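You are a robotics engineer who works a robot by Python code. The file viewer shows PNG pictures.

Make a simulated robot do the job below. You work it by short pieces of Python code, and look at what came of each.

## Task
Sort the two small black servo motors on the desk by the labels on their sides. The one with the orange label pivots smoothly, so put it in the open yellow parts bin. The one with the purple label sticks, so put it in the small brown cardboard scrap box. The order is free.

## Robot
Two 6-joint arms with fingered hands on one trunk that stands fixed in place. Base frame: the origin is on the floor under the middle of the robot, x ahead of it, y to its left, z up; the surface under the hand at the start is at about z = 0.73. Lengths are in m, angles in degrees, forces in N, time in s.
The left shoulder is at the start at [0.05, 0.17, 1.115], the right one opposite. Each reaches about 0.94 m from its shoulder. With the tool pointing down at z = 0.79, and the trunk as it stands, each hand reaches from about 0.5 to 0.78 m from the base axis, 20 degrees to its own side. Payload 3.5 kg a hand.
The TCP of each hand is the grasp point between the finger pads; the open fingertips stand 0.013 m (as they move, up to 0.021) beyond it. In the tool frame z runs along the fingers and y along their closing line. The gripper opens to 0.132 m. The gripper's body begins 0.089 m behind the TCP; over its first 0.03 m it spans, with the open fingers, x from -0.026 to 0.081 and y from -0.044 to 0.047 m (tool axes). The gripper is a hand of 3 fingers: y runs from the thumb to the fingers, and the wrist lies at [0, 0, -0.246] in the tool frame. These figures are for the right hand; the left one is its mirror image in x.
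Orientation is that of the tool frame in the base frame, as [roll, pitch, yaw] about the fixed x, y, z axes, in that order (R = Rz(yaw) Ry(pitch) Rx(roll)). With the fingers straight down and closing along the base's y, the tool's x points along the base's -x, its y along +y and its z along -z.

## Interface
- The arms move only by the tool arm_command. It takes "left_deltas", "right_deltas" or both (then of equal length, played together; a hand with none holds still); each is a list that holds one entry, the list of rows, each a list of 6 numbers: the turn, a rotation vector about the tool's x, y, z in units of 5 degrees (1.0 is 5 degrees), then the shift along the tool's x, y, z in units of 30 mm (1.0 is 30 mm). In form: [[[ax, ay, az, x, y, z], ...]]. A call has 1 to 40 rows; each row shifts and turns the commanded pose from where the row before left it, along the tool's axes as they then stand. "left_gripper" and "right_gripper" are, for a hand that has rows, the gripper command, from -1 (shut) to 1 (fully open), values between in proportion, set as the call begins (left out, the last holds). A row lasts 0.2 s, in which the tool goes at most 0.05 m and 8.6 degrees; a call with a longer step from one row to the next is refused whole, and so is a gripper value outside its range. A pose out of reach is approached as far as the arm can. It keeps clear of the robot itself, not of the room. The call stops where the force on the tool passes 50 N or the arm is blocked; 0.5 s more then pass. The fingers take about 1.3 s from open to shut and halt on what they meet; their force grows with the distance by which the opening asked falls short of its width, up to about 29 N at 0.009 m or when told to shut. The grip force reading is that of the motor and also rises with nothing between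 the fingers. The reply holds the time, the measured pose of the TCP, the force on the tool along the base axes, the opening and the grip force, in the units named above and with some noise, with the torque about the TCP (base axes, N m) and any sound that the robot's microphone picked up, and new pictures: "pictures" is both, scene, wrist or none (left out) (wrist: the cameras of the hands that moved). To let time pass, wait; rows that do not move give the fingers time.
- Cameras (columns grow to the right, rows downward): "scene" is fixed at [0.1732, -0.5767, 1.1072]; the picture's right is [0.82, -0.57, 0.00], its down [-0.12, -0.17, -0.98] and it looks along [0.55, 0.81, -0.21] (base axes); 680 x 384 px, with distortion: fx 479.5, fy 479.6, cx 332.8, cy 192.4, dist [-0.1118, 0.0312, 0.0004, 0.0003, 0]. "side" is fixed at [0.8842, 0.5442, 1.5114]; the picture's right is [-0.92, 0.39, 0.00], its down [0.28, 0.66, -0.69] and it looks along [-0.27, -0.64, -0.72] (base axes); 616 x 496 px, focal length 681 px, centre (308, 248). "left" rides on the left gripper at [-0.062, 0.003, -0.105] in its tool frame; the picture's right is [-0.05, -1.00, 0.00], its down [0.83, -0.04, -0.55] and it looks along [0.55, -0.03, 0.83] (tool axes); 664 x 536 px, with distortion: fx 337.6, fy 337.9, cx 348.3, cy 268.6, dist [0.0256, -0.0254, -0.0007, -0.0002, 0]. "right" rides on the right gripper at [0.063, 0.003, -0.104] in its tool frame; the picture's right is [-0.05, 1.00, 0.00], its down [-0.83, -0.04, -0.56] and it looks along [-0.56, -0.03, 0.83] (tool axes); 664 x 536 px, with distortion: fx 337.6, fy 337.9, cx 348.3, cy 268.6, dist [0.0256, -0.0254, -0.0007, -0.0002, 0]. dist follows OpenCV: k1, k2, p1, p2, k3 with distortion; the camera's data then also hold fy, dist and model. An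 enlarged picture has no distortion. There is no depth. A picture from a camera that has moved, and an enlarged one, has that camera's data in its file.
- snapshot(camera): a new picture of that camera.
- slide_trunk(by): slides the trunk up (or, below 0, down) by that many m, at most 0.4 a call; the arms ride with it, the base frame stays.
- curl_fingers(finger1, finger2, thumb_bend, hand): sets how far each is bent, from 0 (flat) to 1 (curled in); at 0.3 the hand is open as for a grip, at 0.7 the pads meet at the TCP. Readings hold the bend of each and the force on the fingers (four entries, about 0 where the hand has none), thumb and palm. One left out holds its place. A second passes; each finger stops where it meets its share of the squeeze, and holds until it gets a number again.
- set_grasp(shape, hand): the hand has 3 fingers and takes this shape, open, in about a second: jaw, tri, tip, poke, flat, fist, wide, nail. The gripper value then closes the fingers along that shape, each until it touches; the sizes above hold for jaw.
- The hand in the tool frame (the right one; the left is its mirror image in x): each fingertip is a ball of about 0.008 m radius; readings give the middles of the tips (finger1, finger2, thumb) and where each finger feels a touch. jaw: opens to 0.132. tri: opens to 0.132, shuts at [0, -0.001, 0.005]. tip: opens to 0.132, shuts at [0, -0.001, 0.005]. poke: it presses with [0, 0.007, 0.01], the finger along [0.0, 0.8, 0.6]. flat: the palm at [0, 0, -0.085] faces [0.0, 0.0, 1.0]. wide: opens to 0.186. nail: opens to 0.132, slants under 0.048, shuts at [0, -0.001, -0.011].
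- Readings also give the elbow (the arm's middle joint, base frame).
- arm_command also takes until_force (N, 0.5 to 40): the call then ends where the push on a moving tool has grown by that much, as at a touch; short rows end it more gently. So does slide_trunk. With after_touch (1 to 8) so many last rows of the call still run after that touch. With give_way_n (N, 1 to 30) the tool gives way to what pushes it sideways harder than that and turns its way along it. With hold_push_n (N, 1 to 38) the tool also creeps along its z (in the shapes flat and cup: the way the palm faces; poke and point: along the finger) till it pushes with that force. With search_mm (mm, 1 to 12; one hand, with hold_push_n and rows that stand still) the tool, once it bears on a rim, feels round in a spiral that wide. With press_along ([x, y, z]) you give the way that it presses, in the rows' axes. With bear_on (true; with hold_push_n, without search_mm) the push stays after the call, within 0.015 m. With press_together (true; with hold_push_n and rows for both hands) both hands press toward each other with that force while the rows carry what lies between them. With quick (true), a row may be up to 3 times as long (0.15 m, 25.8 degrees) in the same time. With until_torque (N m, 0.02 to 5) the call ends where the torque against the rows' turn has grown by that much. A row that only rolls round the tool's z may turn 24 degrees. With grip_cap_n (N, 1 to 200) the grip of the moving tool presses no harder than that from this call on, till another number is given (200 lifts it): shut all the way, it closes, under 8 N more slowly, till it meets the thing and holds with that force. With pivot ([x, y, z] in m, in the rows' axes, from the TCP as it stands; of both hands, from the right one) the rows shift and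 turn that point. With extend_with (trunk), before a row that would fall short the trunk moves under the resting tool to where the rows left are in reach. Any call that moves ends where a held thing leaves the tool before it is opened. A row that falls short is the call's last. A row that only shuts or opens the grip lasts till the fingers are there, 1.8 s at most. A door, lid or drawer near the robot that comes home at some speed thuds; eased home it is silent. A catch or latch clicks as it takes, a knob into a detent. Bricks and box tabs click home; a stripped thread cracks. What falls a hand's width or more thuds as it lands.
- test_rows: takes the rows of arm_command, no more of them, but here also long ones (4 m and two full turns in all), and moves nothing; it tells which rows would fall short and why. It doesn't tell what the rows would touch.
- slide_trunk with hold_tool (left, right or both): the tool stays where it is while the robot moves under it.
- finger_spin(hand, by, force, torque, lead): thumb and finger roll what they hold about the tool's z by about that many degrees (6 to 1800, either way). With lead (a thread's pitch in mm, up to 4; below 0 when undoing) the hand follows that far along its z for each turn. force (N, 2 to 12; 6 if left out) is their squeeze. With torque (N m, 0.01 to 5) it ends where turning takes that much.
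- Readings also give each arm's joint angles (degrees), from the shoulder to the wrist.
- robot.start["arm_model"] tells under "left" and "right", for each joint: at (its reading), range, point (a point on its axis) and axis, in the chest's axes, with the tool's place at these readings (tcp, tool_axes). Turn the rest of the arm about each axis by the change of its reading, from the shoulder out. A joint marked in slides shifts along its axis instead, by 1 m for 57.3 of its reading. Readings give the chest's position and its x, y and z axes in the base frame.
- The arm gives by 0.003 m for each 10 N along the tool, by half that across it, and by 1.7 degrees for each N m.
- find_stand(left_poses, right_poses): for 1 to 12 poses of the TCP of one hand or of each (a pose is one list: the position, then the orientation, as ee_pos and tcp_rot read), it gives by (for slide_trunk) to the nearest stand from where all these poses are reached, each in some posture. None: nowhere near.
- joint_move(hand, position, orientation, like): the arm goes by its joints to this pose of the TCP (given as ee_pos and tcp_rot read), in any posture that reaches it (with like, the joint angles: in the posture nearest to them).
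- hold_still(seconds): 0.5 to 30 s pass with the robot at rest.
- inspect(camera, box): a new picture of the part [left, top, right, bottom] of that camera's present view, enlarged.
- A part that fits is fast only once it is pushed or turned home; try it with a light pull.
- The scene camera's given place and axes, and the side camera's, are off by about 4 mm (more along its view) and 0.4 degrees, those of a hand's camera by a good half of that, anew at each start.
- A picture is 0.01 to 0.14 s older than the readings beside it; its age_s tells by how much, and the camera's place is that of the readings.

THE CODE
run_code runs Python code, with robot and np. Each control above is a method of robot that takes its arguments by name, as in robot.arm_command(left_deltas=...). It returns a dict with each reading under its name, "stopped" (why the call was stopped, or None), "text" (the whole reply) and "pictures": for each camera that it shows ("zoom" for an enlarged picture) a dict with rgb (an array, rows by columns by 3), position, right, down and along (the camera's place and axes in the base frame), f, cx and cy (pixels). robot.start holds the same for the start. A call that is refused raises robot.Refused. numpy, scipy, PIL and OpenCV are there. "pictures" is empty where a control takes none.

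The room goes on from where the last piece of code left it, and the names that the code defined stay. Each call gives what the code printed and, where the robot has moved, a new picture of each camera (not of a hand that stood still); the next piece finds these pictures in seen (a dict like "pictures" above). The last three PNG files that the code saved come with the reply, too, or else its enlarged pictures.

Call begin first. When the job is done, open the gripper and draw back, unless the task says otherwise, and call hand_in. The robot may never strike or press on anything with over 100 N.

Request:
begin()

```text
The code runs in /workdir/runs/start0.
t: 0.0
left_ee_pos: [0.6166, 0.2638, 1.0411]
left_tcp_rot: [180.0, -0.2, -180.0]
left_contact_force: [-0.9, 0.1, -0.4]
left_torque: [0.0, -0.03, 0.01]
left_finger_gap: 0.132
left_gripper_force: 0.1
left_shape: jaw
left_bend: [0.3, 0.3, 0.3]
left_finger forces: [0.0, 0.0, 0.0, 0.1, 0.1, 0.1]
left_fingertips: [[-0.0115, 0.0741, 0.0051], [0.0123, 0.0737, 0.0051], [0.0, -0.0747, 0.0042]]
left_joint angles: [9.5, 106.8, 0.0, 10.2, 0.0, -106.8, 80.5]
left_elbow: [0.5199, 0.2493, 1.2581]
right_ee_pos: [0.5914, -0.1879, 1.0362]
right_tcp_rot: [-180.0, 0.0, -179.9]
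right_contact_force: [-0.4, -0.5, 0.2]
right_torque: [-0.01, 0.01, 0.01]
right_finger_gap: 0.1319
right_gripper_force: 0.0
right_shape: jaw
right_bend: [0.3, 0.3, 0.3]
right_finger forces: [0.0, 0.0, 0.0, 0.0, 0.1, 0.1]
right_fingertips: [[0.012, 0.0735, 0.0044], [-0.0122, 0.074, 0.0051], [0.0001, -0.0748, 0.0041]]
right_joint angles: [1.9, 107.4, 0.0, 8.4, 0.0, -107.4, -91.9]
right_elbow: [0.4963, -0.1847, 1.255]
trunk travel left (down, up): [-0.6, 0.11]
chest position: [0.0009, -0.0003, 1.1143]
chest axes: [[1.0, 0.0, -0.001], [0.0, 1.0, -0.0001], [0.001, 0.0001, 1.0]]
at 0 s; pictures: scene, right, left, side
```

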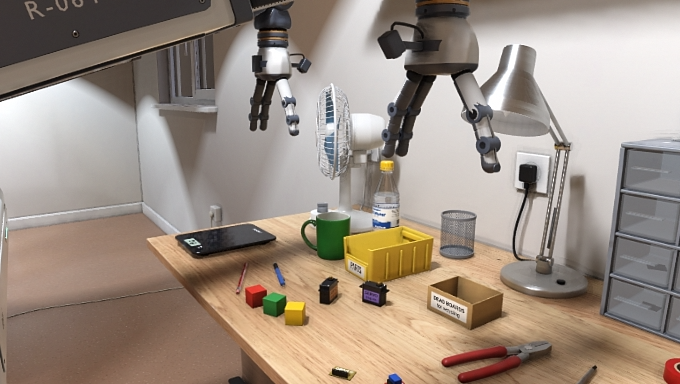

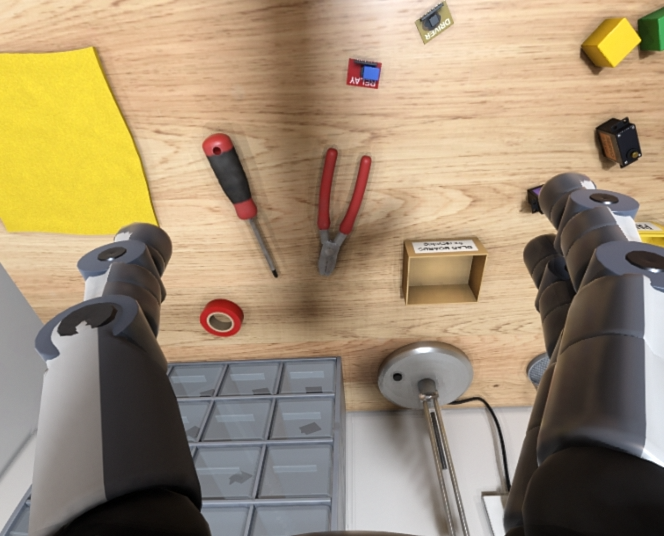

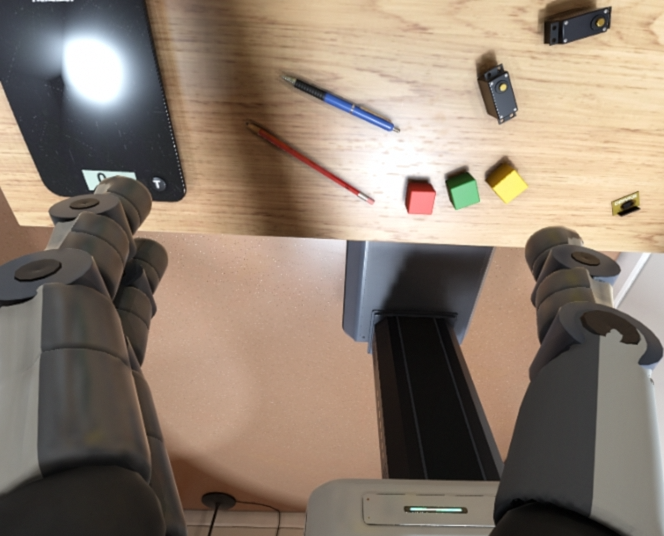

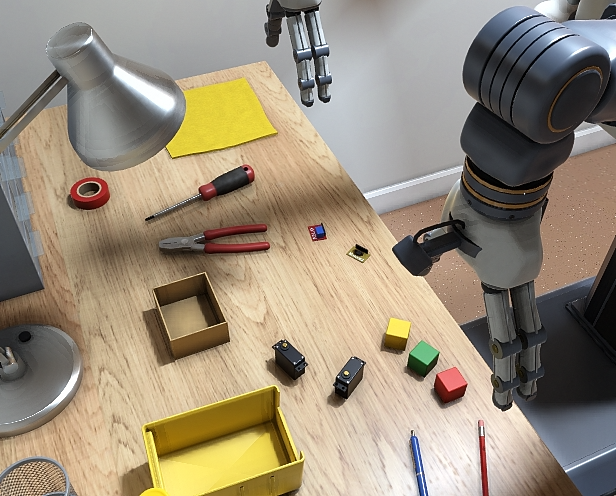

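```python
from PIL import Image
import json
print({k:(v if k not in('pictures','text','arm_model') else '...') for k,v in robot.start.items()})
for c,p in robot.start['pictures'].items():
    print(c,{k:v for k,v in p.items() if k!='rgb'})
z1=robot.inspect(camera='scene',box=[300,255,410,320])
z2=robot.inspect(camera='side',box=[260,320,380,416])
z3=robot.inspect(camera='scene',box=[330,210,520,340])
```

```text
{'stopped': None, 'text': '...', 't': 0.0, 'left_ee_pos': [0.6166, 0.2638, 1.0411], 'left_tcp_rot': [180.0, -0.2, -180.0], 'left_contact_force': [-0.9, 0.1, -0.4], 'left_torque': [0.0, -0.03, 0.01], 'left_finger_gap': 0.132, 'left_gripper_force': 0.1, 'left_shape': 'jaw', 'left_bend': [0.3, 0.3, 0.3], 'left_finger forces': [0.0, 0.0, 0.0, 0.1, 0.1, 0.1], 'left_fingertips': [[-0.0115, 0.0741, 0.0051], [0.0123, 0.0737, 0.0051], [0.0, -0.0747, 0.0042]], 'left_joint angles': [9.5, 106.8, 0.0, 10.2, 0.0, -106.8, 80.5], 'left_elbow': [0.5199, 0.2493, 1.2581], 'right_ee_pos': [0.5914, -0.1879, 1.0362], 'right_tcp_rot': [-180.0, 0.0, -179.9], 'right_contact_force': [-0.4, -0.5, 0.2], 'right_torque': [-0.01, 0.01, 0.01], 'right_finger_gap': 0.1319, 'right_gripper_force': 0.0, 'right_shape': 'jaw', 'right_bend': [0.3, 0.3, 0.3], 'right_finger forces': [0.0, 0.0, 0.0, 0.0, 0.1, 0.1], 'right_fingertips': [[0.012, 0.0735, 0.0044], [-0.0122, 0.074, 0.0051], [0.0001, -0.0748, 0.0041]], 'right_joint angles': [1.9, 107.4, 0.0, 8.4, 0.0, -107.4, -91.9], 'right_elbow': [0.4963, -0.1847, 1.255], 'trunk travel left (down, up)': [-0.6, 0.11], 'chest position': [0.0009, -0.0003, 1.1143], 'chest axes': [[1.0, 0.0, -0.001], [0.0, 1.0, -0.0001], [0.001, 0.0001, 1.0]], 'pictures': '...', 'arm_model': '...'}
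scene {'position': array([ 0.1732, -0.5767,  1.1072]), 'right': array([ 0.8241, -0.5665,  0.    ]), 'down': array([-0.1172, -0.1705, -0.9784]), 'along': array([ 0.5542,  0.8063, -0.2069]), 'f': 479.5, 'cx': 332.8, 'cy': 192.4, 'fy': 479.6, 'dist': array([-0.1118,  0.0312,  0.0004,  0.0003,  0.    ]), 'model': 'radial', 'age_s': 0.097}
right {'position': array([ 0.528 , -0.1842,  1.1403]), 'right': array([ 0.0531,  0.9985, -0.0015]), 'down': array([ 0.8306, -0.0434,  0.5554]), 'along': array([ 0.5545, -0.0308, -0.8317]), 'f': 337.6, 'cx': 348.3, 'cy': 268.6, 'fy': 337.9, 'dist': array([ 0.0256, -0.0254, -0.0007, -0.0002,  0.    ]), 'model': 'radial', 'age_s': 0.094}
left {'position': array([0.6794, 0.2665, 1.1437]), 'right': array([ 0.0507, -0.9988,  0.    ]), 'down': array([-0.83  , -0.0421,  0.556 ]), 'along': array([-0.5554, -0.0282, -0.8312]), 'f': 337.6, 'cx': 348.3, 'cy': 268.6, 'fy': 337.9, 'dist': array([ 0.0256, -0.0254, -0.0007, -0.0002,  0.    ]), 'model': 'radial', 'age_s': 0.103}
side {'position': array([0.8842, 0.5442, 1.5114]), 'right': array([-0.9189,  0.3944,  0.    ]), 'down': array([ 0.2845,  0.6628, -0.6927]), 'along': array([-0.2732, -0.6365, -0.7213]), 'f': 681.4, 'cx': 308.0, 'cy': 248.0, 'age_s': 0.079}
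at 0 s; pictures: 002_zoom.png, 003_zoom.png, 004_zoom.png
```

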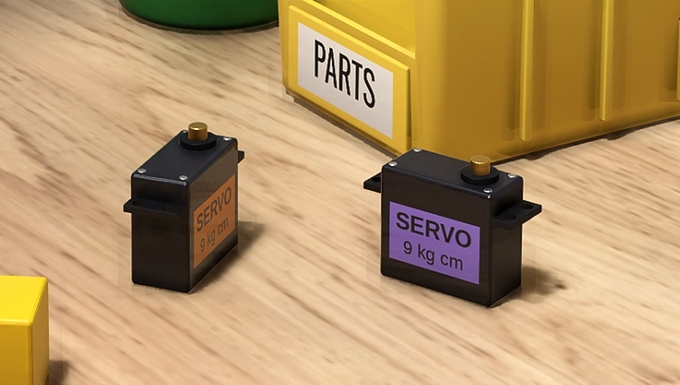

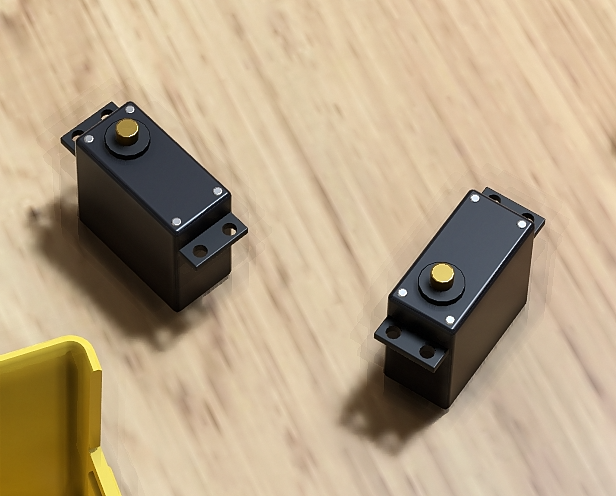

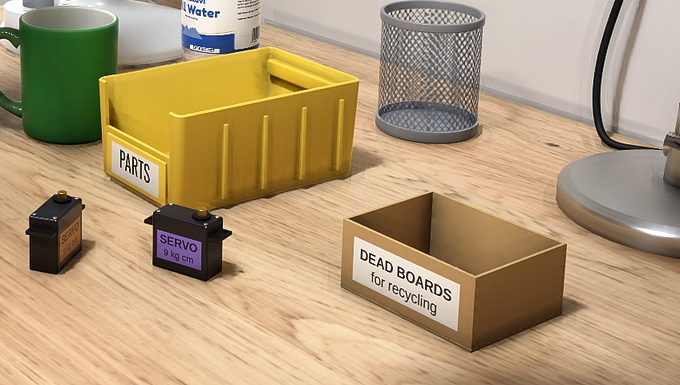

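```python
import cv2
from scipy.spatial.transform import Rotation as Rot
def ray(p,u,v):
    f=p['f']; fy=p.get('fy',f)
    if p.get('dist') is not None and np.any(np.array(p['dist'])!=0):
        K=np.array([[f,0,p['cx']],[0,fy,p['cy']],[0,0,1.]])
        x,y=cv2.undistortPoints(np.array([[[u,v]]],float),K,np.array(p['dist'],float))[0,0]
    else:
        x=(u-p['cx'])/f;y=(v-p['cy'])/fy
    d=np.array(p['along'])+x*np.array(p['right'])+y*np.array(p['down'])
    return np.array(p['position']),d/np.linalg.norm(d)
def onz(p,u,v,z):
    o,d=ray(p,u,v); return o+d*(z-o[2])/d[2]
def tri(*obs):
    A=np.zeros((3,3));b=np.zeros(3);rs=[]
    for p,u,v in obs:
        o,d=ray(p,u,v);M=np.eye(3)-np.outer(d,d);A+=M;b+=M@o;rs.append((o,M))
    X=np.linalg.solve(A,b)
    return X.round(4),[round(float(np.linalg.norm(M@(X-o))),4) for o,M in rs]
def proj(p,X):
    d=np.array(X)-p['position'];x=d@p['right']/(d@p['along']);y=d@p['down']/(d@p['along'])
    if p.get('dist') is not None:
        k1,k2,p1,p2,k3=p['dist'];r2=x*x+y*y;s=1+k1*r2+k2*r2*r2
        x,y=x*s+2*p1*x*y+p2*(r2+2*x*x),y*s+p1*(r2+2*y*y)+2*p2*x*y
    return np.array([p['cx']+p['f']*x,p['cy']+p.get('fy',p['f'])*y])
Z1=z1['pictures']['zoom'];Z2=z2['pictures']['zoom'];Z3=z3['pictures']['zoom']
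S=robot.start['pictures']
print('orange shaft',tri((Z1,198,126),(Z2,442,272)), tri((Z1,198,126),(Z2,442,272),(S['left'],503,87),(S['right'],636,155)))
print('purple shaft',tri((Z1,480,159),(Z2,127,128)), tri((Z1,480,159),(Z2,127,128),(S['left'],600,22)))
for n,a,b in [('o1',(141,171),(474,198)),('o2',(183,178),(521,224)),('o3',(227,139),(450,320)),('p1',(392,164),(218,191)),('p2',(417,151),(177,221)),('p3',(487,190),(130,109)),('p4',(512,175),(89,139))]:
    print(n,tri((Z1,*a),(Z2,*b)))
print('floor', onz(Z1,188,292,.73),onz(Z1,490,306,.73), onz(Z2,447,408,.73), onz(Z2,178,311,.73))
z4=robot.inspect(camera='side',box=[120,250,330,496])
z5=robot.inspect(camera='left',box=[450,0,664,150])
z6=robot.inspect(camera='right',box=[380,200,520,320])
```

```text
orange shaft (array([0.6451, 0.1141, 0.7706]), [0.0012, 0.0012]) (array([0.6464, 0.1153, 0.7712]), [0.0021, 0.0013, 0.0035, 0.0024])
purple shaft (array([0.7014, 0.0424, 0.7708]), [0.001, 0.001]) (array([0.7033, 0.0431, 0.7711]), [0.0023, 0.0013, 0.0028])
o1 (array([0.6212, 0.0986, 0.7667]), [0.0079, 0.0079])
o2 (array([0.6229, 0.1008, 0.7626]), [0.005, 0.005])
o3 (array([0.652 , 0.1192, 0.7625]), [0.0052, 0.0052])
p1 (array([0.6856, 0.0659, 0.7648]), [0.0011, 0.0011])
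p2 (array([0.6989, 0.0701, 0.7646]), [0.001, 0.001])
p3 (array([0.6968, 0.0333, 0.7649]), [0.0011, 0.0011])
p4 (array([0.7104, 0.0378, 0.765 ]), [0.0009, 0.0009])
floor [0.62189434 0.08778767 0.73      ] [0.69252234 0.02735688 0.73      ] [0.64952388 0.12729776 0.73      ] [0.70158042 0.0734592  0.73      ]
at 0 s; pictures: 005_zoom.png, 006_zoom.png, 007_zoom.png
```

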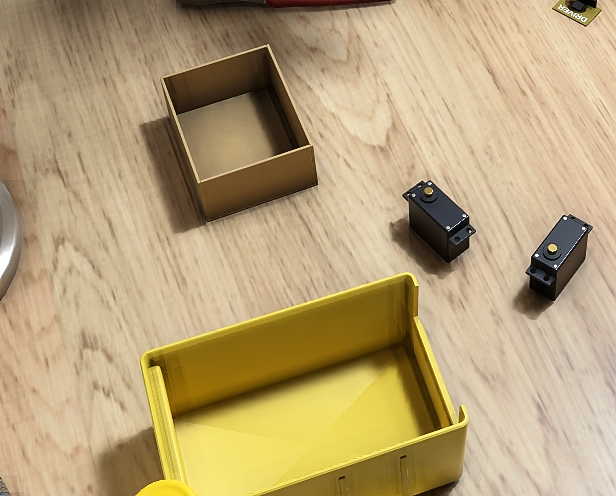

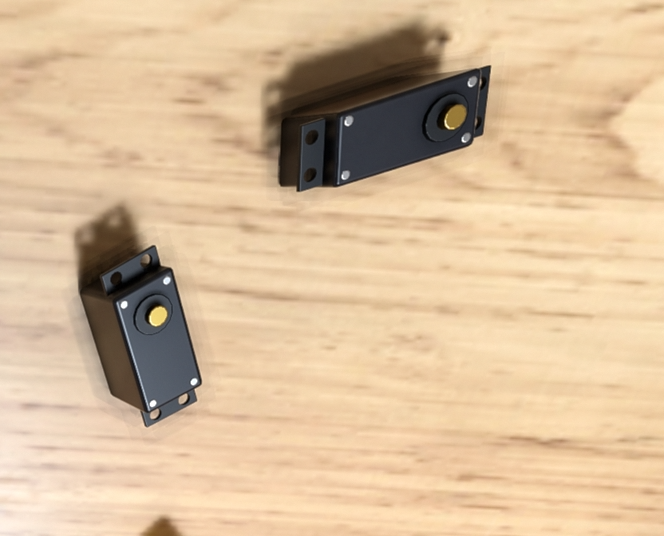

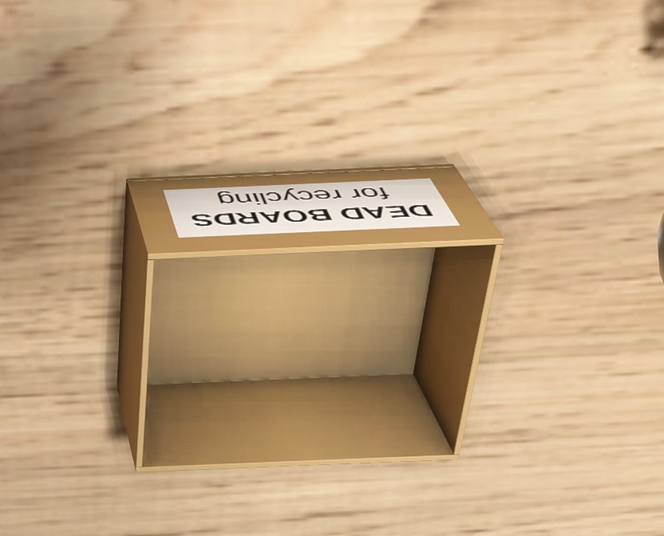

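```python
Z4=z4['pictures']['zoom'];Z5=z5['pictures']['zoom'];Z6=z6['pictures']['zoom']
print('orange screws')
for a,b,c in [((141,171),(521,224),(152,403)),((183,178),(474,198),(193,381)),((227,139),(402,293),(166,281))]:
    print(tri((Z1,*a),(Z2,*b),(Z5,*c)))
print(tri((Z2,450,320),(Z5,124,305)))
print('purple')
for a,b,c in [((392,164),(218,191),(345,175)),((417,151),(177,221),(348,121)),((487,190),(130,109),(465,138)),((512,175),(89,139),(471,82))]:
    print(tri((Z1,*a),(Z2,*b),(Z5,*c)))
print('box top')
for a,b,c in [((343,219),(313,146),(502,241)),((474,276),(269,45),(148,256)),((566,244),(161,78),(137,469)),((432,192),(198,183),(458,457))]:
    print(tri((Z3,*a),(Z4,*b),(Z6,*c)))
print('box bottom',tri((Z3,341,287),(Z4,317,184),(Z6,453,165)))
print('bin top')
for a,b in [((175,115),(413,275)),((359,80),(143,356)),((101,78),(466,417))]:
    print(tri((Z3,*a),(Z4,*b)))
print(onz(Z3,268,47,.79))
print('lamp',tri((S['scene'],520,47),(S['side'],72,35)), tri((S['scene'],516,122),(S['side'],127,130)))
print('bottle cap',tri((S['scene'],387,162),(S['side'],152,494)))
print('mug',onz(S['scene'],333,257,.73),'cubes',[onz(S['side'],*u,.755) for u in [(398,328),(424,352),(452,378)]])
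print(robot.start['arm_model'])
```

```text
orange screws
(array([0.6199, 0.1059, 0.7646]), [0.0028, 0.001, 0.0026])
(array([0.6275, 0.094 , 0.7646]), [0.0027, 0.0009, 0.0026])
(array([0.6567, 0.1125, 0.7646]), [0.0025, 0.0009, 0.0026])
(array([0.6518, 0.1279, 0.7739]), [0.0008, 0.0008])
purple
(array([0.6875, 0.0663, 0.7651]), [0.0026, 0.001, 0.0029])
(array([0.7008, 0.0706, 0.7649]), [0.0025, 0.0012, 0.003])
(array([0.6986, 0.0336, 0.7653]), [0.0025, 0.001, 0.0028])
(array([0.7121, 0.0382, 0.7654]), [0.0022, 0.0011, 0.0027])
box top
(array([ 0.7599, -0.0208,  0.7725]), [0.001, 0.0011, 0.0009])
(array([ 0.76  , -0.1203,  0.773 ]), [0.0004, 0.0008, 0.0004])
(array([ 0.8395, -0.1208,  0.7723]), [0.0007, 0.0007, 0.0012])
(array([ 0.8393, -0.0212,  0.7725]), [0.0013, 0.0014, 0.0015])
box bottom (array([ 0.7601, -0.0214,  0.7282]), [0.0012, 0.0018, 0.0016])
bin top
(array([0.7406, 0.118 , 0.8033]), [0.0012, 0.0012])
(array([0.9029, 0.1056, 0.8023]), [0.0002, 0.0002])
(array([0.7473, 0.214 , 0.8036]), [0.0007, 0.0007])
[0.93783413 0.24106478 0.79      ]
lamp (array([ 0.8555, -0.1072,  1.1781]), [0.002, 0.002]) (array([ 0.828 , -0.1201,  1.0555]), [0.0097, 0.0097])
bottle cap (array([0.9057, 0.2623, 0.9464]), [0.0022, 0.0022])
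mug [0.7727498  0.29477059 0.73      ] cubes [array([0.54383375, 0.06678574, 0.755     ]), array([0.53097165, 0.11598511, 0.755     ]), array([0.51806678, 0.1660246 , 0.755     ])]
{'left': {'at': [9.48, 106.77, 0.0, 10.23, 0.0, -106.77, 80.51], 'range': [[-107.0, 107.0], [38.0, 138.0], [0.0, 0.0], [0.0, 16.0], [-164.0, 164.0], [-115.0, 115.0], [-172.0, 172.0]], 'point': [[0.049, 0.1699, -0.1292], [0.0488, 0.1699, 0.0008], [0.3321, 0.2172, 0.0877], [0.5195, 0.2485, 0.1452], [0.5195, 0.2485, 0.1452], [0.6139, 0.2643, 0.1741], [0.6139, 0.2643, 0.1091]], 'axis': [[-0.001, -0.0001, 1.0], [0.1647, -0.9863, 0.0001], [0.0, 0.0, 0.0], [0.9441, 0.1577, 0.2896], [-0.9441, -0.1577, -0.2896], [0.1648, -0.9863, 0.0], [-0.0011, -0.0001, 1.0]], 'slides': [False, False, False, True, False, False, False], 'tcp': [0.6141, 0.2643, -0.0722], 'tool_axes': [[-1.0, 0.0, -0.0011], [0.0, 1.0, 0.0001], [0.0011, 0.0001, -1.0]]}, 'right': {'at': [1.88, 107.39, 0.0, 8.4, 0.0, -107.38, -91.88], 'range': [[-107.0, 107.0], [38.0, 138.0], [0.0, 0.0], [0.0, 16.0], [-164.0, 164.0], [-115.0, 115.0], [-172.0, 172.0]], 'point': [[0.049, -0.1701, -0.1292], [0.0488, -0.1701, 0.0008], [0.3349, -0.1795, 0.0907], [0.4937, -0.1847, 0.1407], [0.4937, -0.1847, 0.1407], [0.5891, -0.1879, 0.1707], [0.5891, -0.1879, 0.1057]], 'axis': [[0.001, 0.0001, -1.0], [-0.0328, -0.9995, -0.0001], [0.0, 0.0, 0.0], [0.9535, -0.0314, 0.2998], [0.9535, -0.0314, 0.2998], [-0.0328, -0.9995, -0.0001], [0.0011, 0.0001, -1.0]], 'slides': [False, False, False, True, False, False, False], 'tcp': [0.5893, -0.1879, -0.0757], 'tool_axes': [[-1.0, 0.0001, -0.0011], [0.0001, 1.0, 0.0001], [0.0011, 0.0001, -1.0]]}}
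at 0 s; pictures: none, as the robot has not moved
```

```python
last=dict(robot.start)
def upd(r):
    global last
    for k,v in r.items():
        if k!='pictures': last[k]=v
    return r
def pose(h):
    return np.array(last[h+'_ee_pos'],float),Rot.from_euler('xyz',last[h+'_tcp_rot'],degrees=True)
R0=Rot.from_euler('xyz',[180,0,180],degrees=True)
def ori(az,tilt):
    # fingers lean toward azimuth az by tilt from straight down
    return Rot.from_euler('z',az,degrees=True)*Rot.from_euler('y',-tilt,degrees=True)*R0
def mkrows(p0,r0,p1,r1,step=0.02,ang=5,n=None):
    p0=np.array(p0,float);p1=np.array(p1,float)
    rv=(r0.inv()*r1).as_rotvec()
    if n is None: n=int(max(1,np.ceil(np.linalg.norm(p1-p0)/step),np.ceil(np.degrees(np.linalg.norm(rv))/ang)))
    rows=[]
    for i in range(n):
        r=r0*Rot.from_rotvec(rv*i/n)
        rows.append(list(np.degrees(rv)/n/5)+list(r.inv().apply((p1-p0)/n)/0.03))
    return [[float(x) for x in r] for r in rows]
def show(r,h):
    print('t',r.get('t'),'stopped',r.get('stopped'),*[f"{k}={r.get(h+'_'+k)}" for k in ['ee_pos','tcp_rot','contact_force','finger_gap','gripper_force','finger forces','joint angles']])
    for k in r:
        if 'sound' in k or 'touch' in k: print(k,r[k])
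def go(h,p,r=None,step=0.02,ang=5,grip=None,**kw):
    p0,r0=pose(h)
    if r is None: r=r0
    rows=mkrows(p0,r0,p,r,step,ang)
    a={h+'_deltas':[rows]}
    if grip is not None: a[h+'_gripper']=grip
    res=upd(robot.arm_command(**a,**kw)); show(res,h); return res
def gv(gap): return float(np.clip(gap/0.132*2-1,-1,1))
print(ori(0,30).as_matrix().round(2))
r=go('right',[0.55,-0.24,1.036],ori(42,0),grip=gv(0.034))
print(r['text'])
za=robot.inspect(camera='scene',box=[330,0,600,200])
zb=robot.inspect(camera='side',box=[0,0,240,193])
```

```text
[[-0.87  0.    0.5 ]
 [ 0.    1.    0.  ]
 [-0.5   0.   -0.87]]
t 2.9 stopped None ee_pos=[0.5499, -0.2404, 1.0393] tcp_rot=[-179.9, 0.0, -138.0] contact_force=[-0.3, 0.2, 0.1] finger_gap=0.0328 gripper_force=0.0 finger forces=[0.1, 0.1, 0.0, 0.0, 0.0, 0.1] joint angles=[7.9, 108.8, 0.0, 6.4, -0.1, -108.7, -140.0]
t: 2.9
left_ee_pos: [0.6162, 0.2636, 1.0408]
left_tcp_rot: [180.0, -0.2, -180.0]
left_contact_force: [-0.4, -0.1, 0.3]
left_torque: [-0.05, 0.01, 0.03]
left_finger_gap: 0.132
left_gripper_force: 0.0
left_shape: jaw
left_bend: [0.3, 0.3, 0.3]
left_finger forces: [0.0, 0.0, 0.1, 0.0, 0.0, 0.0]
left_fingertips: [[-0.0115, 0.0741, 0.0051], [0.0123, 0.0737, 0.0051], [0.0, -0.0747, 0.0042]]
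left_joint angles: [9.5, 106.7, 0.0, 10.2, 0.0, -106.8, 80.5]
left_elbow: [0.5199, 0.2493, 1.2581]
right_ee_pos: [0.5499, -0.2404, 1.0393]
right_tcp_rot: [-179.9, 0.0, -138.0]
right_contact_force: [-0.3, 0.2, 0.1]
right_torque: [0.01, 0.02, -0.02]
right_finger_gap: 0.0328
right_gripper_force: 0.0
right_shape: jaw
right_bend: [0.6, 0.6, 0.6]
right_finger forces: [0.1, 0.1, 0.0, 0.0, 0.0, 0.1]
right_fingertips: [[0.011, 0.0254, 0.0048], [-0.012, 0.0255, 0.0051], [0.0002, -0.0253, 0.0031]]
right_joint angles: [7.9, 108.8, 0.0, 6.4, -0.1, -108.7, -140.0]
right_elbow: [0.4534, -0.2248, 1.2537]
right joints allow a turn about the tool's z of: [310.0, -30.0]
trunk travel left (down, up): [-0.6, 0.11]
chest position: [0.0008, -0.0004, 1.1143]
chest axes: [[1.0, 0.0, -0.001], [0.0, 1.0, 0.0], [0.001, 0.0, 1.0]]
at 3 s; pictures: scene, right, side, 009_zoom.png, 010_zoom.png
```

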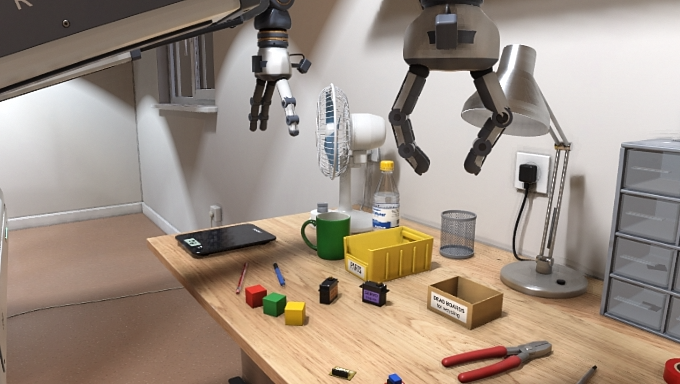

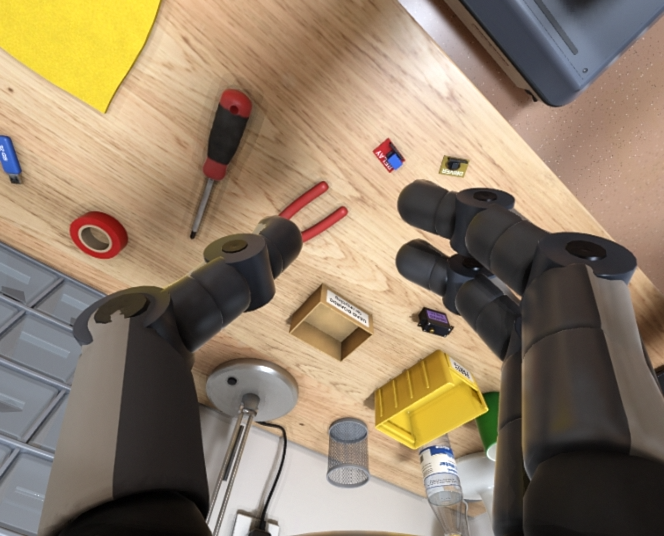

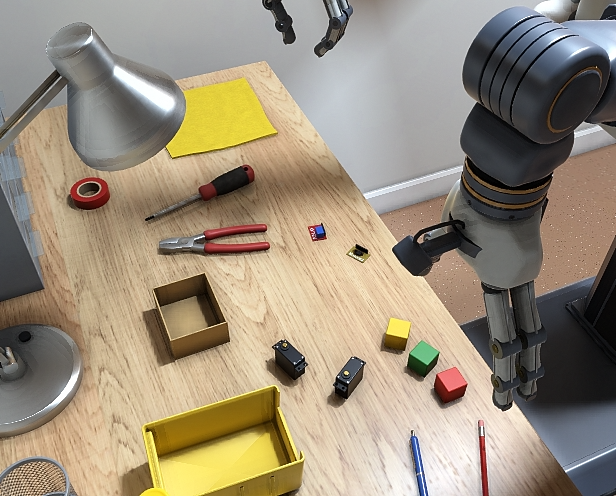

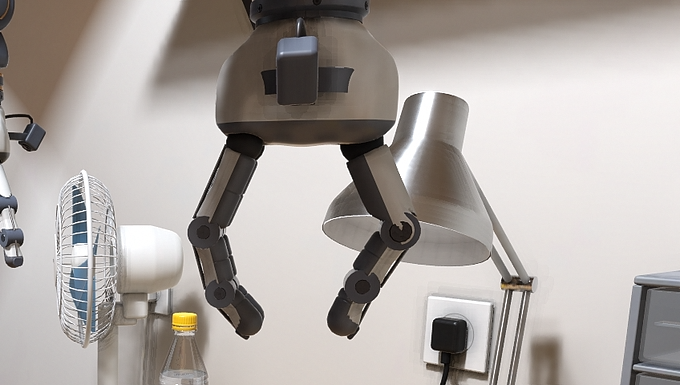

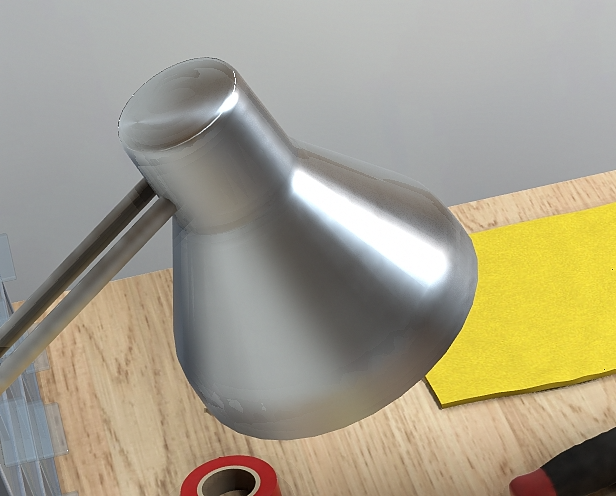

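```python
ZA=za['pictures']['zoom'];ZB=zb['pictures']['zoom']
def intool(p,u,v,h,xo=0):
    P,R=pose(h);o,d=ray(p,u,v);o=R.inv().apply(o-P);d=R.inv().apply(d)
    return (o+d*(xo-o[0])/d[0]).round(4)
for n,uv in [('f tip',(246,339)),('f dip',(205,295)),('f pip',(188,232)),('f base',(226,148)),('t tip',(351,338)),('t dip',(381,287)),('t pip',(421,232)),('t base',(386,148)),('f in',(264,318)),('t in',(327,318))]:
    print(n,intool(ZA,*uv,'right',0.012 if n[0]=='f' else 0))
from scipy.optimize import least_squares
obsA=[(323,228),(333,218),(360,213),(490,255),(470,264),(440,265),(400,260),(350,248)]
obsB=[(478,275),(465,325),(425,378),(370,415),(280,439),(215,418),(182,370)]
def circ(x):
    c=x[:3];n=np.array([x[3],x[4],-1]);n/=np.linalg.norm(n);a=np.cross(n,[0,1,0]);a/=np.linalg.norm(a);b=np.cross(n,a)
    t=np.linspace(0,2*np.pi,720)
    return c+x[5]*(np.outer(np.cos(t),a)+np.outer(np.sin(t),b))
def res(x):
    C=circ(x);out=[]
    for p,ob in((ZA,obsA),(ZB,obsB)):
        for uv in ob:
            o,d=ray(p,*uv);out.append(np.min(np.linalg.norm(np.cross(C-o,d),axis=1)))
    return out
s=least_squares(res,[0.82,-0.11,1.06,-.3,0,.065],diff_step=1e-2);print(s.x.round(3),np.round(s.fun,4));LC=circ(s.x);print(LC[LC[:,0].argmin()],LC[LC[:,2].argmin()])
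r=upd(robot.arm_command(right_deltas=[[[0]*6]*3],right_gripper=gv(0.02)));show(r,'right');print(r['right_fingertips'])
zc=robot.inspect(camera='scene',box=[380,60,520,190])
```

```text
f tip [0.012  0.0278 0.0166]
f dip [ 0.012   0.0513 -0.0075]
f pip [ 0.012   0.0617 -0.0424]
f base [ 0.012   0.0421 -0.0875]
t tip [ 0.     -0.0294  0.0159]
t dip [ 0.     -0.0435 -0.0131]
t pip [ 0.     -0.062  -0.0431]
t base [ 0.     -0.0412 -0.0871]
f in [0.012  0.0183 0.0044]
t in [ 0.     -0.0158  0.005 ]
[ 0.819 -0.113  1.062 -0.371 -0.086  0.07 ] [0.0018 0.0018 0.0008 0.0008 0.0006 0.0003 0.0009 0.0002 0.0006 0.0007
 0.001  0.0003 0.0005 0.0007 0.0032]
[ 0.75357202 -0.11038047  1.08571853] [ 0.88234815 -0.09744594  1.03685579]
t 4.2 stopped None ee_pos=[0.5499, -0.2403, 1.0393] tcp_rot=[-179.9, 0.0, -138.0] contact_force=[-0.9, 0.0, 0.2] finger_gap=0.0193 gripper_force=0.1 finger forces=[0.1, 0.1, 0.0, 0.0, 0.0, 0.0] joint angles=[7.9, 108.8, 0.0, 6.4, -0.1, -108.7, -139.9]
[[0.0127, 0.0182, 0.0051], [-0.0117, 0.0181, 0.0051], [0.0, -0.0186, 0.0029]]
at 4 s; pictures: scene, right, side, 013_zoom.png
```

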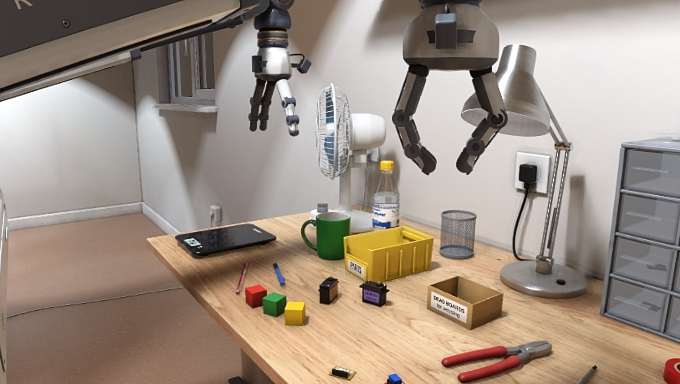

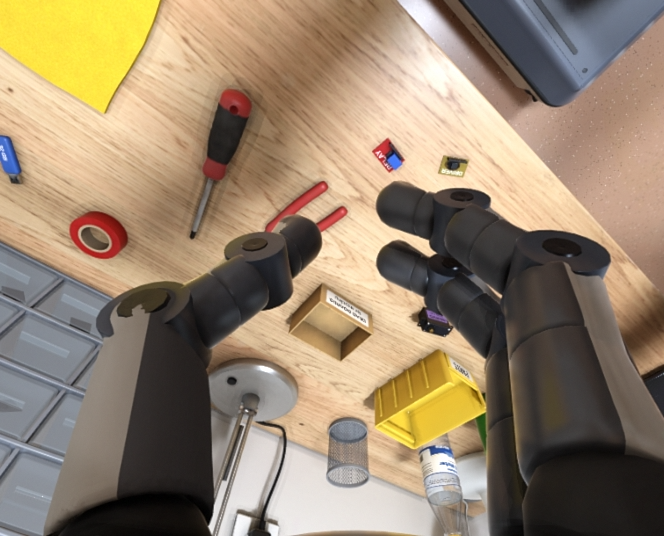

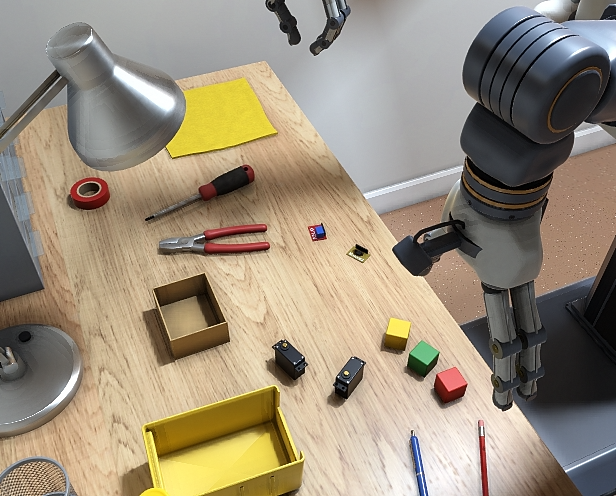

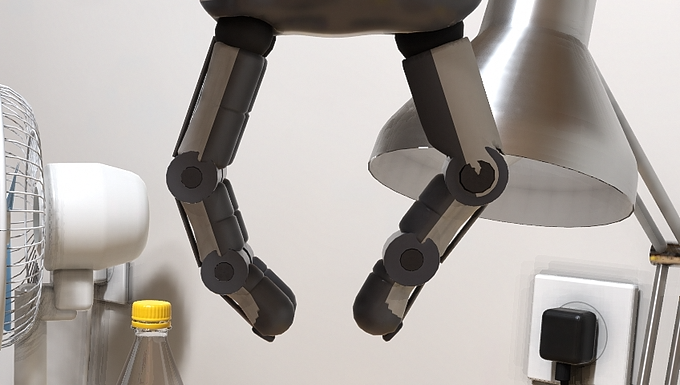

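```python
ZC=zc['pictures']['zoom']
for n,uv in [('f tip',(271,341)),('f dip low',(208,288)),('f dip',(200,272)),('f mid',(186,230)),('f pip',(166,180)),('t tip',(388,341)),('t dip',(437,273)),('t mid',(470,230)),('t pip',(508,178))]:
    print(n,intool(ZC,*uv,'right',0.02 if n[0]=='f' else 0.008))
r=upd(robot.set_grasp(shape='tip',hand='right'))
r=upd(robot.arm_command(right_deltas=[[[0]*6]*8],right_gripper=gv(0.02)));show(r,'right');print(r['right_fingertips'])
zd=robot.inspect(camera='scene',box=[380,60,520,190])
r=upd(robot.set_grasp(shape='nail',hand='right'))
r=upd(robot.arm_command(right_deltas=[[[0]*6]*8],right_gripper=gv(0.02)));show(r,'right');print(r['right_fingertips'])
ze=robot.inspect(camera='scene',box=[380,60,520,190])
```

```text
f tip [0.02   0.0194 0.0146]
f dip low [ 0.02    0.0418 -0.0034]
f dip [ 0.02    0.0447 -0.0089]
f mid [ 0.02    0.05   -0.0234]
f pip [ 0.02    0.0574 -0.0406]
t tip [ 0.008  -0.0203  0.0151]
t dip [ 0.008  -0.0353 -0.0093]
t mid [ 0.008  -0.0451 -0.0242]
t pip [ 0.008  -0.0561 -0.0419]
t 9.1 stopped None ee_pos=[0.5499, -0.2403, 1.0393] tcp_rot=[-179.9, 0.0, -138.0] contact_force=[0.0, 0.6, -0.9] finger_gap=0.0197 gripper_force=0.1 finger forces=[0.1, 0.0, 0.0, 0.0, 0.0, 0.1] joint angles=[7.9, 108.8, 0.0, 6.4, -0.1, -108.7, -139.9]
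[[0.0119, 0.0183, 0.0046], [-0.0117, 0.0178, 0.0054], [0.0, -0.0194, 0.0041]]
t 13.8 stopped None ee_pos=[0.5499, -0.2403, 1.0393] tcp_rot=[-179.9, 0.0, -138.0] contact_force=[0.3, -0.2, 0.4] finger_gap=0.0202 gripper_force=0.1 finger forces=[0.0, 0.0, 0.1, 0.1, 0.0, 0.0] joint angles=[7.9, 108.8, 0.0, 6.4, -0.1, -108.7, -139.9]
[[0.0121, 0.0182, -0.0116], [-0.0115, 0.0172, -0.0113], [0.0002, -0.0184, -0.0113]]
at 14 s; pictures: scene, side, 017_zoom.png, 020_zoom.png
```

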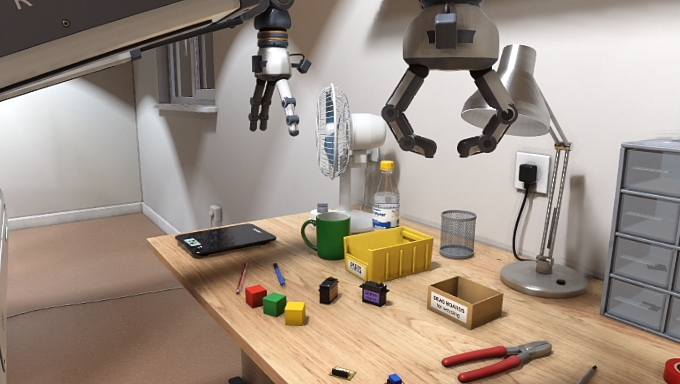

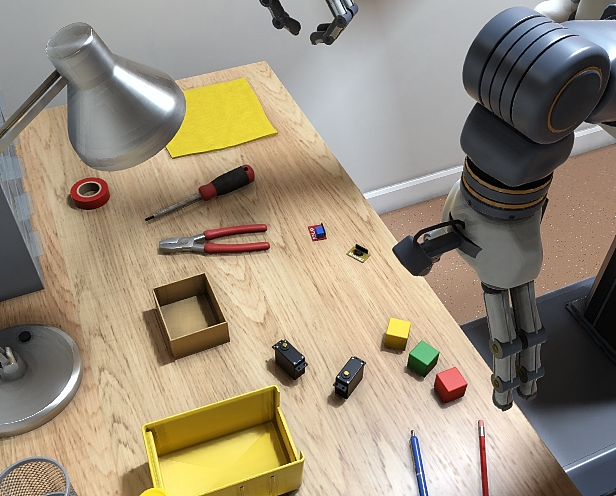

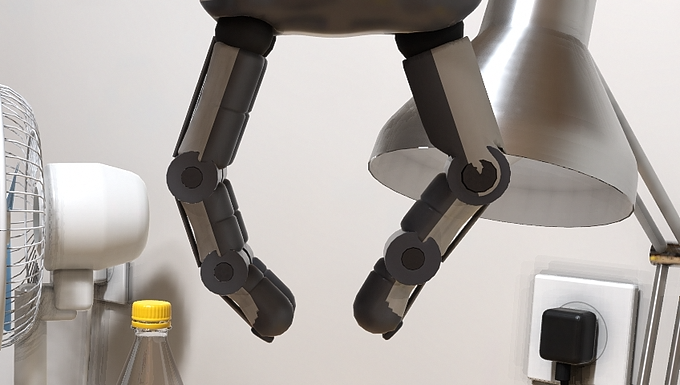

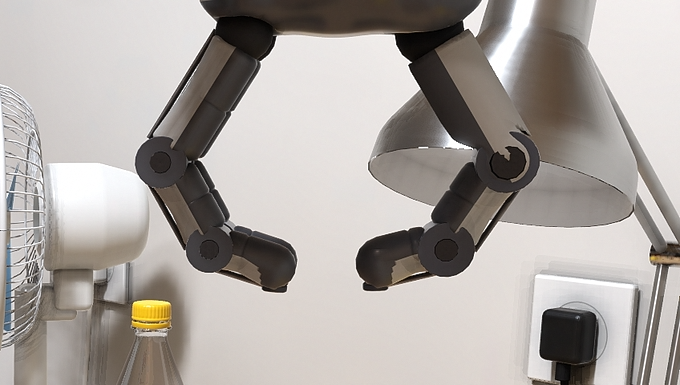

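```python
r=upd(robot.set_grasp(shape='jaw',hand='right'))
r=go('right',[0.54,-0.28,1.06],ori(38,0))
r=upd(robot.slide_trunk(by=-0.09));show(r,'left');show(r,'right');print(r['chest position'])
def seq(h,wps,step=0.1,ang=20):
    p,R=pose(h);rows=[]
    for p1,r1 in wps:
        rows+=mkrows(p,R,p1,r1,step,ang);p,R=np.array(p1),r1
    return rows
rows=seq('left',[([0.70,0.052,0.86],ori(-71,15)),([0.70,0.052,0.76],ori(-71,15)),([0.70,0.052,0.83],ori(-71,15)),([0.795,-0.075,0.83],ori(0,27)),([0.798,-0.075,0.763],ori(0,27))],0.03,8)
print(len(rows));print(robot.test_rows(left_deltas=[rows])['text'])
```

```text
t 15.8 stopped None ee_pos=[0.5399, -0.2787, 1.0588] tcp_rot=[180.0, -0.1, -142.1] contact_force=[-0.6, -0.8, 0.2] finger_gap=0.132 gripper_force=0.1 finger forces=[0.1, 0.0, 0.0, 0.0, 0.0, 0.1] joint angles=[12.6, 111.0, 0.0, 6.7, 0.1, -110.9, -140.5]
t 17.6 stopped None ee_pos=[0.6157, 0.2647, 0.9509] tcp_rot=[180.0, -0.2, -180.0] contact_force=[-0.4, 0.6, -0.5] finger_gap=0.132 gripper_force=0.0 finger forces=[0.1, 0.0, 0.0, 0.1, 0.0, 0.0] joint angles=[9.5, 106.9, 0.0, 10.3, 0.0, -107.0, 80.5]
t 17.6 stopped None ee_pos=[0.5395, -0.2796, 0.9701] tcp_rot=[180.0, -0.1, -142.1] contact_force=[-0.3, 0.7, -0.6] finger_gap=0.132 gripper_force=0.0 finger forces=[0.1, 0.0, 0.0, 0.0, 0.0, 0.0] joint angles=[12.6, 111.1, 0.0, 6.7, 0.0, -111.1, -140.6]
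[0.0018, 0.0004, 1.0228]
29
every row is in reach
left fingertips at the last pose, as now bent (base frame): [[0.811, -0.001, 0.765], [0.79, -0.001, 0.754], [0.8, -0.15, 0.761]]
at 18 s; pictures: scene, right, left, side
```

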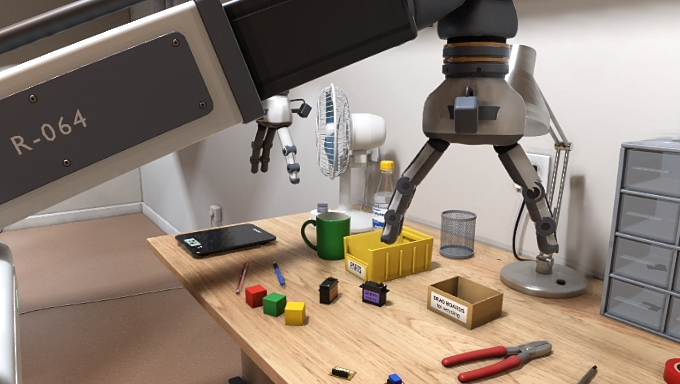

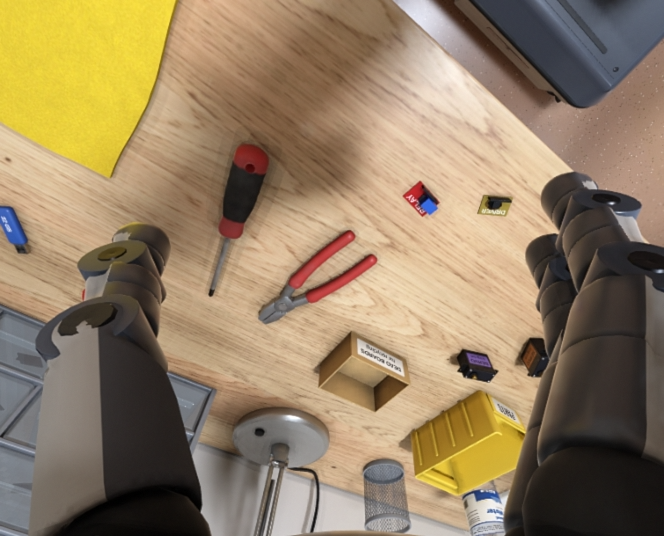

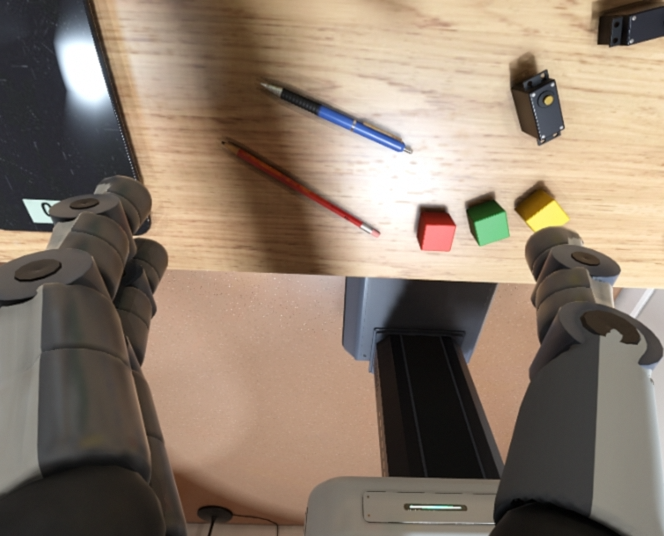

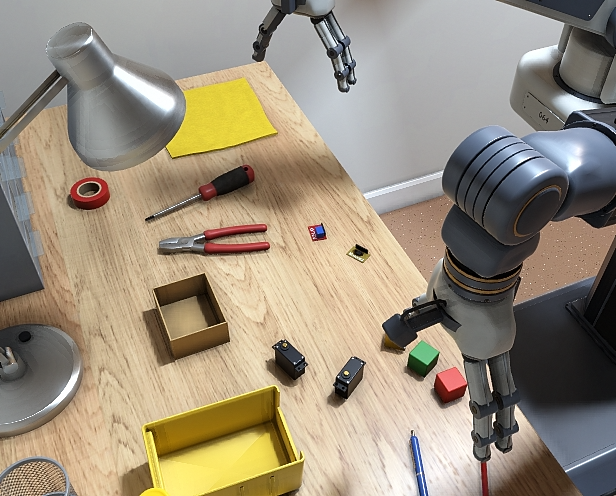

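```python
r=go('left',[0.68,0.10,0.89],ori(-71,15),grip=gv(0.04))
r=go('left',[0.70,0.052,0.825],ori(-71,15),step=0.012)
r=upd(robot.hold_still(seconds=0.5));show(r,'left');print(r['left_fingertips'])
zl=robot.inspect(camera='left',box=[230,180,470,374])
zs=robot.inspect(camera='scene',box=[300,200,480,320])
```

```text
t 21.5 stopped None ee_pos=[0.6801, 0.1017, 0.89] tcp_rot=[179.7, 15.1, 108.7] contact_force=[0.1, -0.2, 0.0] finger_gap=0.039 gripper_force=0.0 finger forces=[0.0, 0.0, 0.0, 0.1, 0.0, 0.0] joint angles=[-0.8, 99.9, 0.0, 11.2, 14.2, -94.1, 21.3]
t 23.5 stopped None ee_pos=[0.6986, 0.0491, 0.8252] tcp_rot=[179.9, 14.8, 109.1] contact_force=[0.8, -0.6, -0.1] finger_gap=0.039 gripper_force=0.0 finger forces=[0.0, 0.0, 0.0, 0.0, 0.0, 0.0] joint angles=[-5.6, 93.7, 0.0, 12.1, 13.4, -87.4, 24.8]
t 24.0 stopped None ee_pos=[0.6984, 0.0494, 0.8253] tcp_rot=[179.9, 14.8, 109.1] contact_force=[0.0, -0.3, 0.9] finger_gap=0.039 gripper_force=0.0 finger forces=[0.0, 0.0, 0.0, 0.0, 0.0, 0.0] joint angles=[-5.5, 93.7, 0.0, 12.1, 13.4, -87.4, 24.8]
[[-0.0119, 0.0284, 0.0063], [0.0128, 0.0278, 0.0058], [-0.0008, -0.0295, 0.0042]]
at 24 s; pictures: scene, left, side, 030_zoom.png, 031_zoom.png
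```

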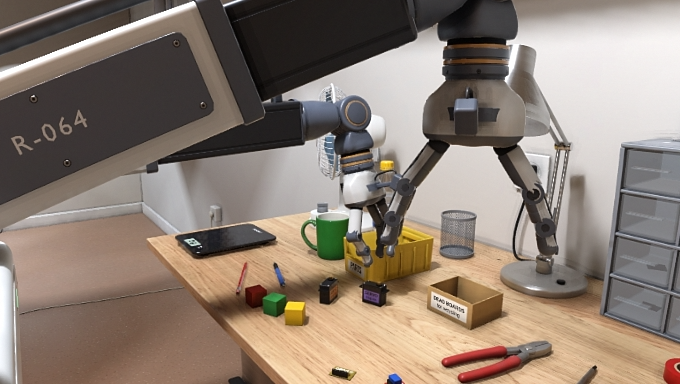

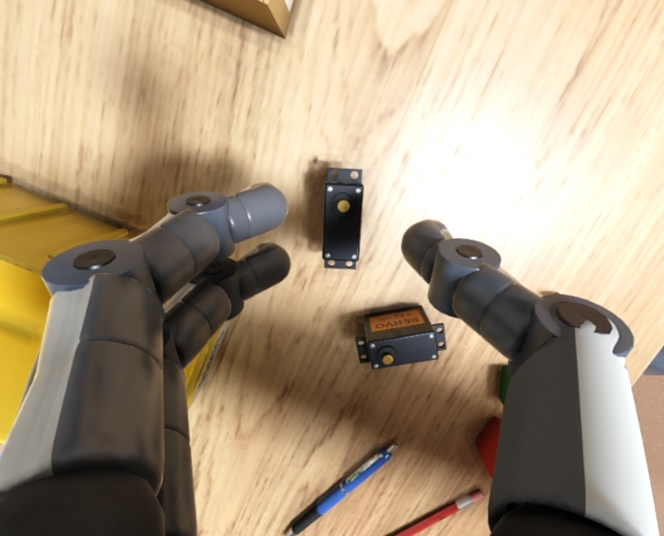

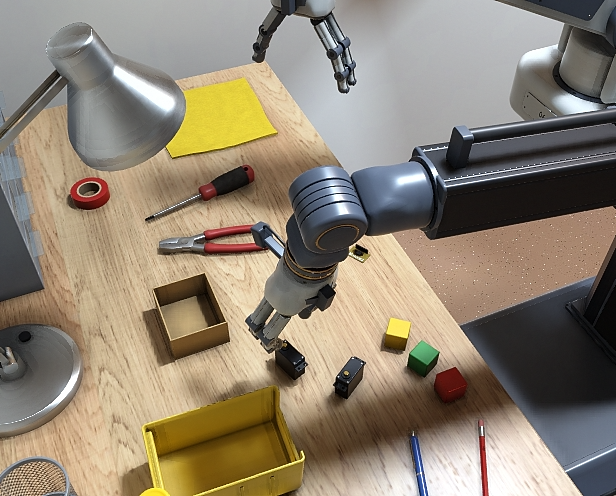

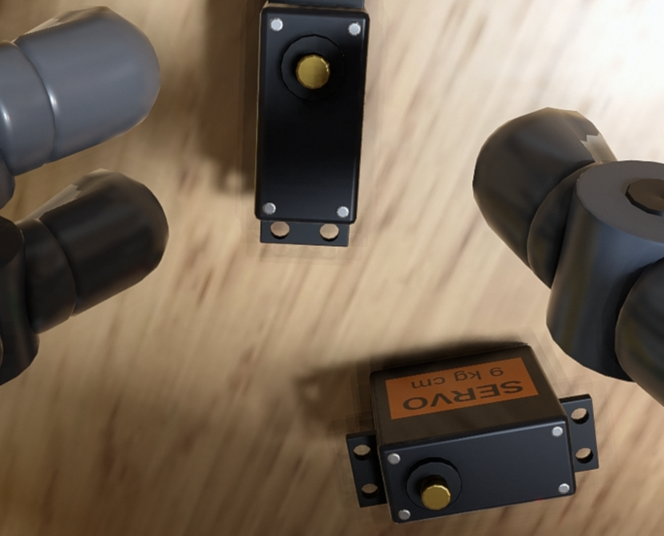

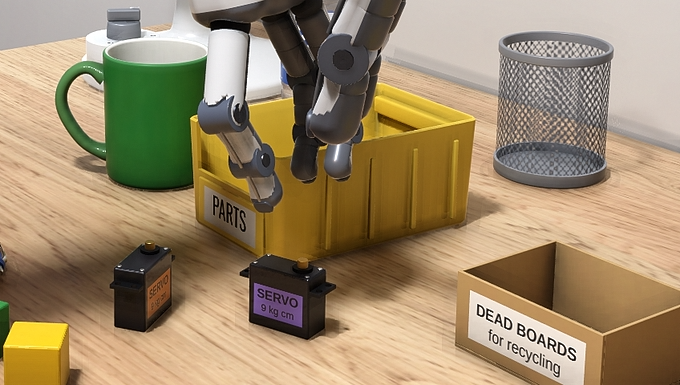

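```python
ZL=zl['pictures']['zoom'];ZS=zs['pictures']['zoom']
ps=np.array([onz(ZL,*uv,.765) for uv in [(276,24),(355,29),(343,212),(269,208)]]);print(ps.round(4),ps.mean(0))
d=ps[0]+ps[1]-ps[2]-ps[3];print(np.degrees(np.arctan2(d[1],d[0])),np.linalg.norm(d)/2)
os_=np.array([onz(ZL,*uv,.765) for uv in [(394,458),(404,514),(564,488),(557,431)]]);print(os_.round(4),os_.mean(0))
d=os_[0]+os_[1]-os_[2]-os_[3];print(np.degrees(np.arctan2(d[1],d[0])),np.linalg.norm(d)/2)
P,R=pose('left')
for t in last['left_fingertips']:
    X=P+R.apply(t);print(X.round(4),proj(ZL,X).round(),proj(ZS,X).round())
print(tri((ZL,313,72),(ZS,303,260)),tri((ZL,435,497),(ZS,150,243)))
```

```text
[[0.7138 0.0387 0.765 ]
 [0.6999 0.0341 0.765 ]
 [0.6885 0.0677 0.765 ]
 [0.7024 0.0724 0.765 ]] [0.70117628 0.05322219 0.765     ]
-71.2410957459154 0.03553611346333048
[[0.657  0.1152 0.765 ]
 [0.6493 0.1275 0.765 ]
 [0.6191 0.1084 0.765 ]
 [0.627  0.0962 0.765 ]] [0.63810531 0.11183076 0.765     ]
32.35688875530124 0.03565334812334516
[0.7295 0.0463 0.8223] [122.  79.] [339. 162.]
[0.7211 0.0688 0.8165] [138. 243.] [303. 164.]
[0.6711 0.038  0.8214] [560. 183.] [269. 187.]
(array([0.7036, 0.0446, 0.7688]), [0.0011, 0.0011]) (array([0.6463, 0.1187, 0.7681]), [0.0005, 0.0005])
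at 24 s; pictures: none, as the robot has not moved
```

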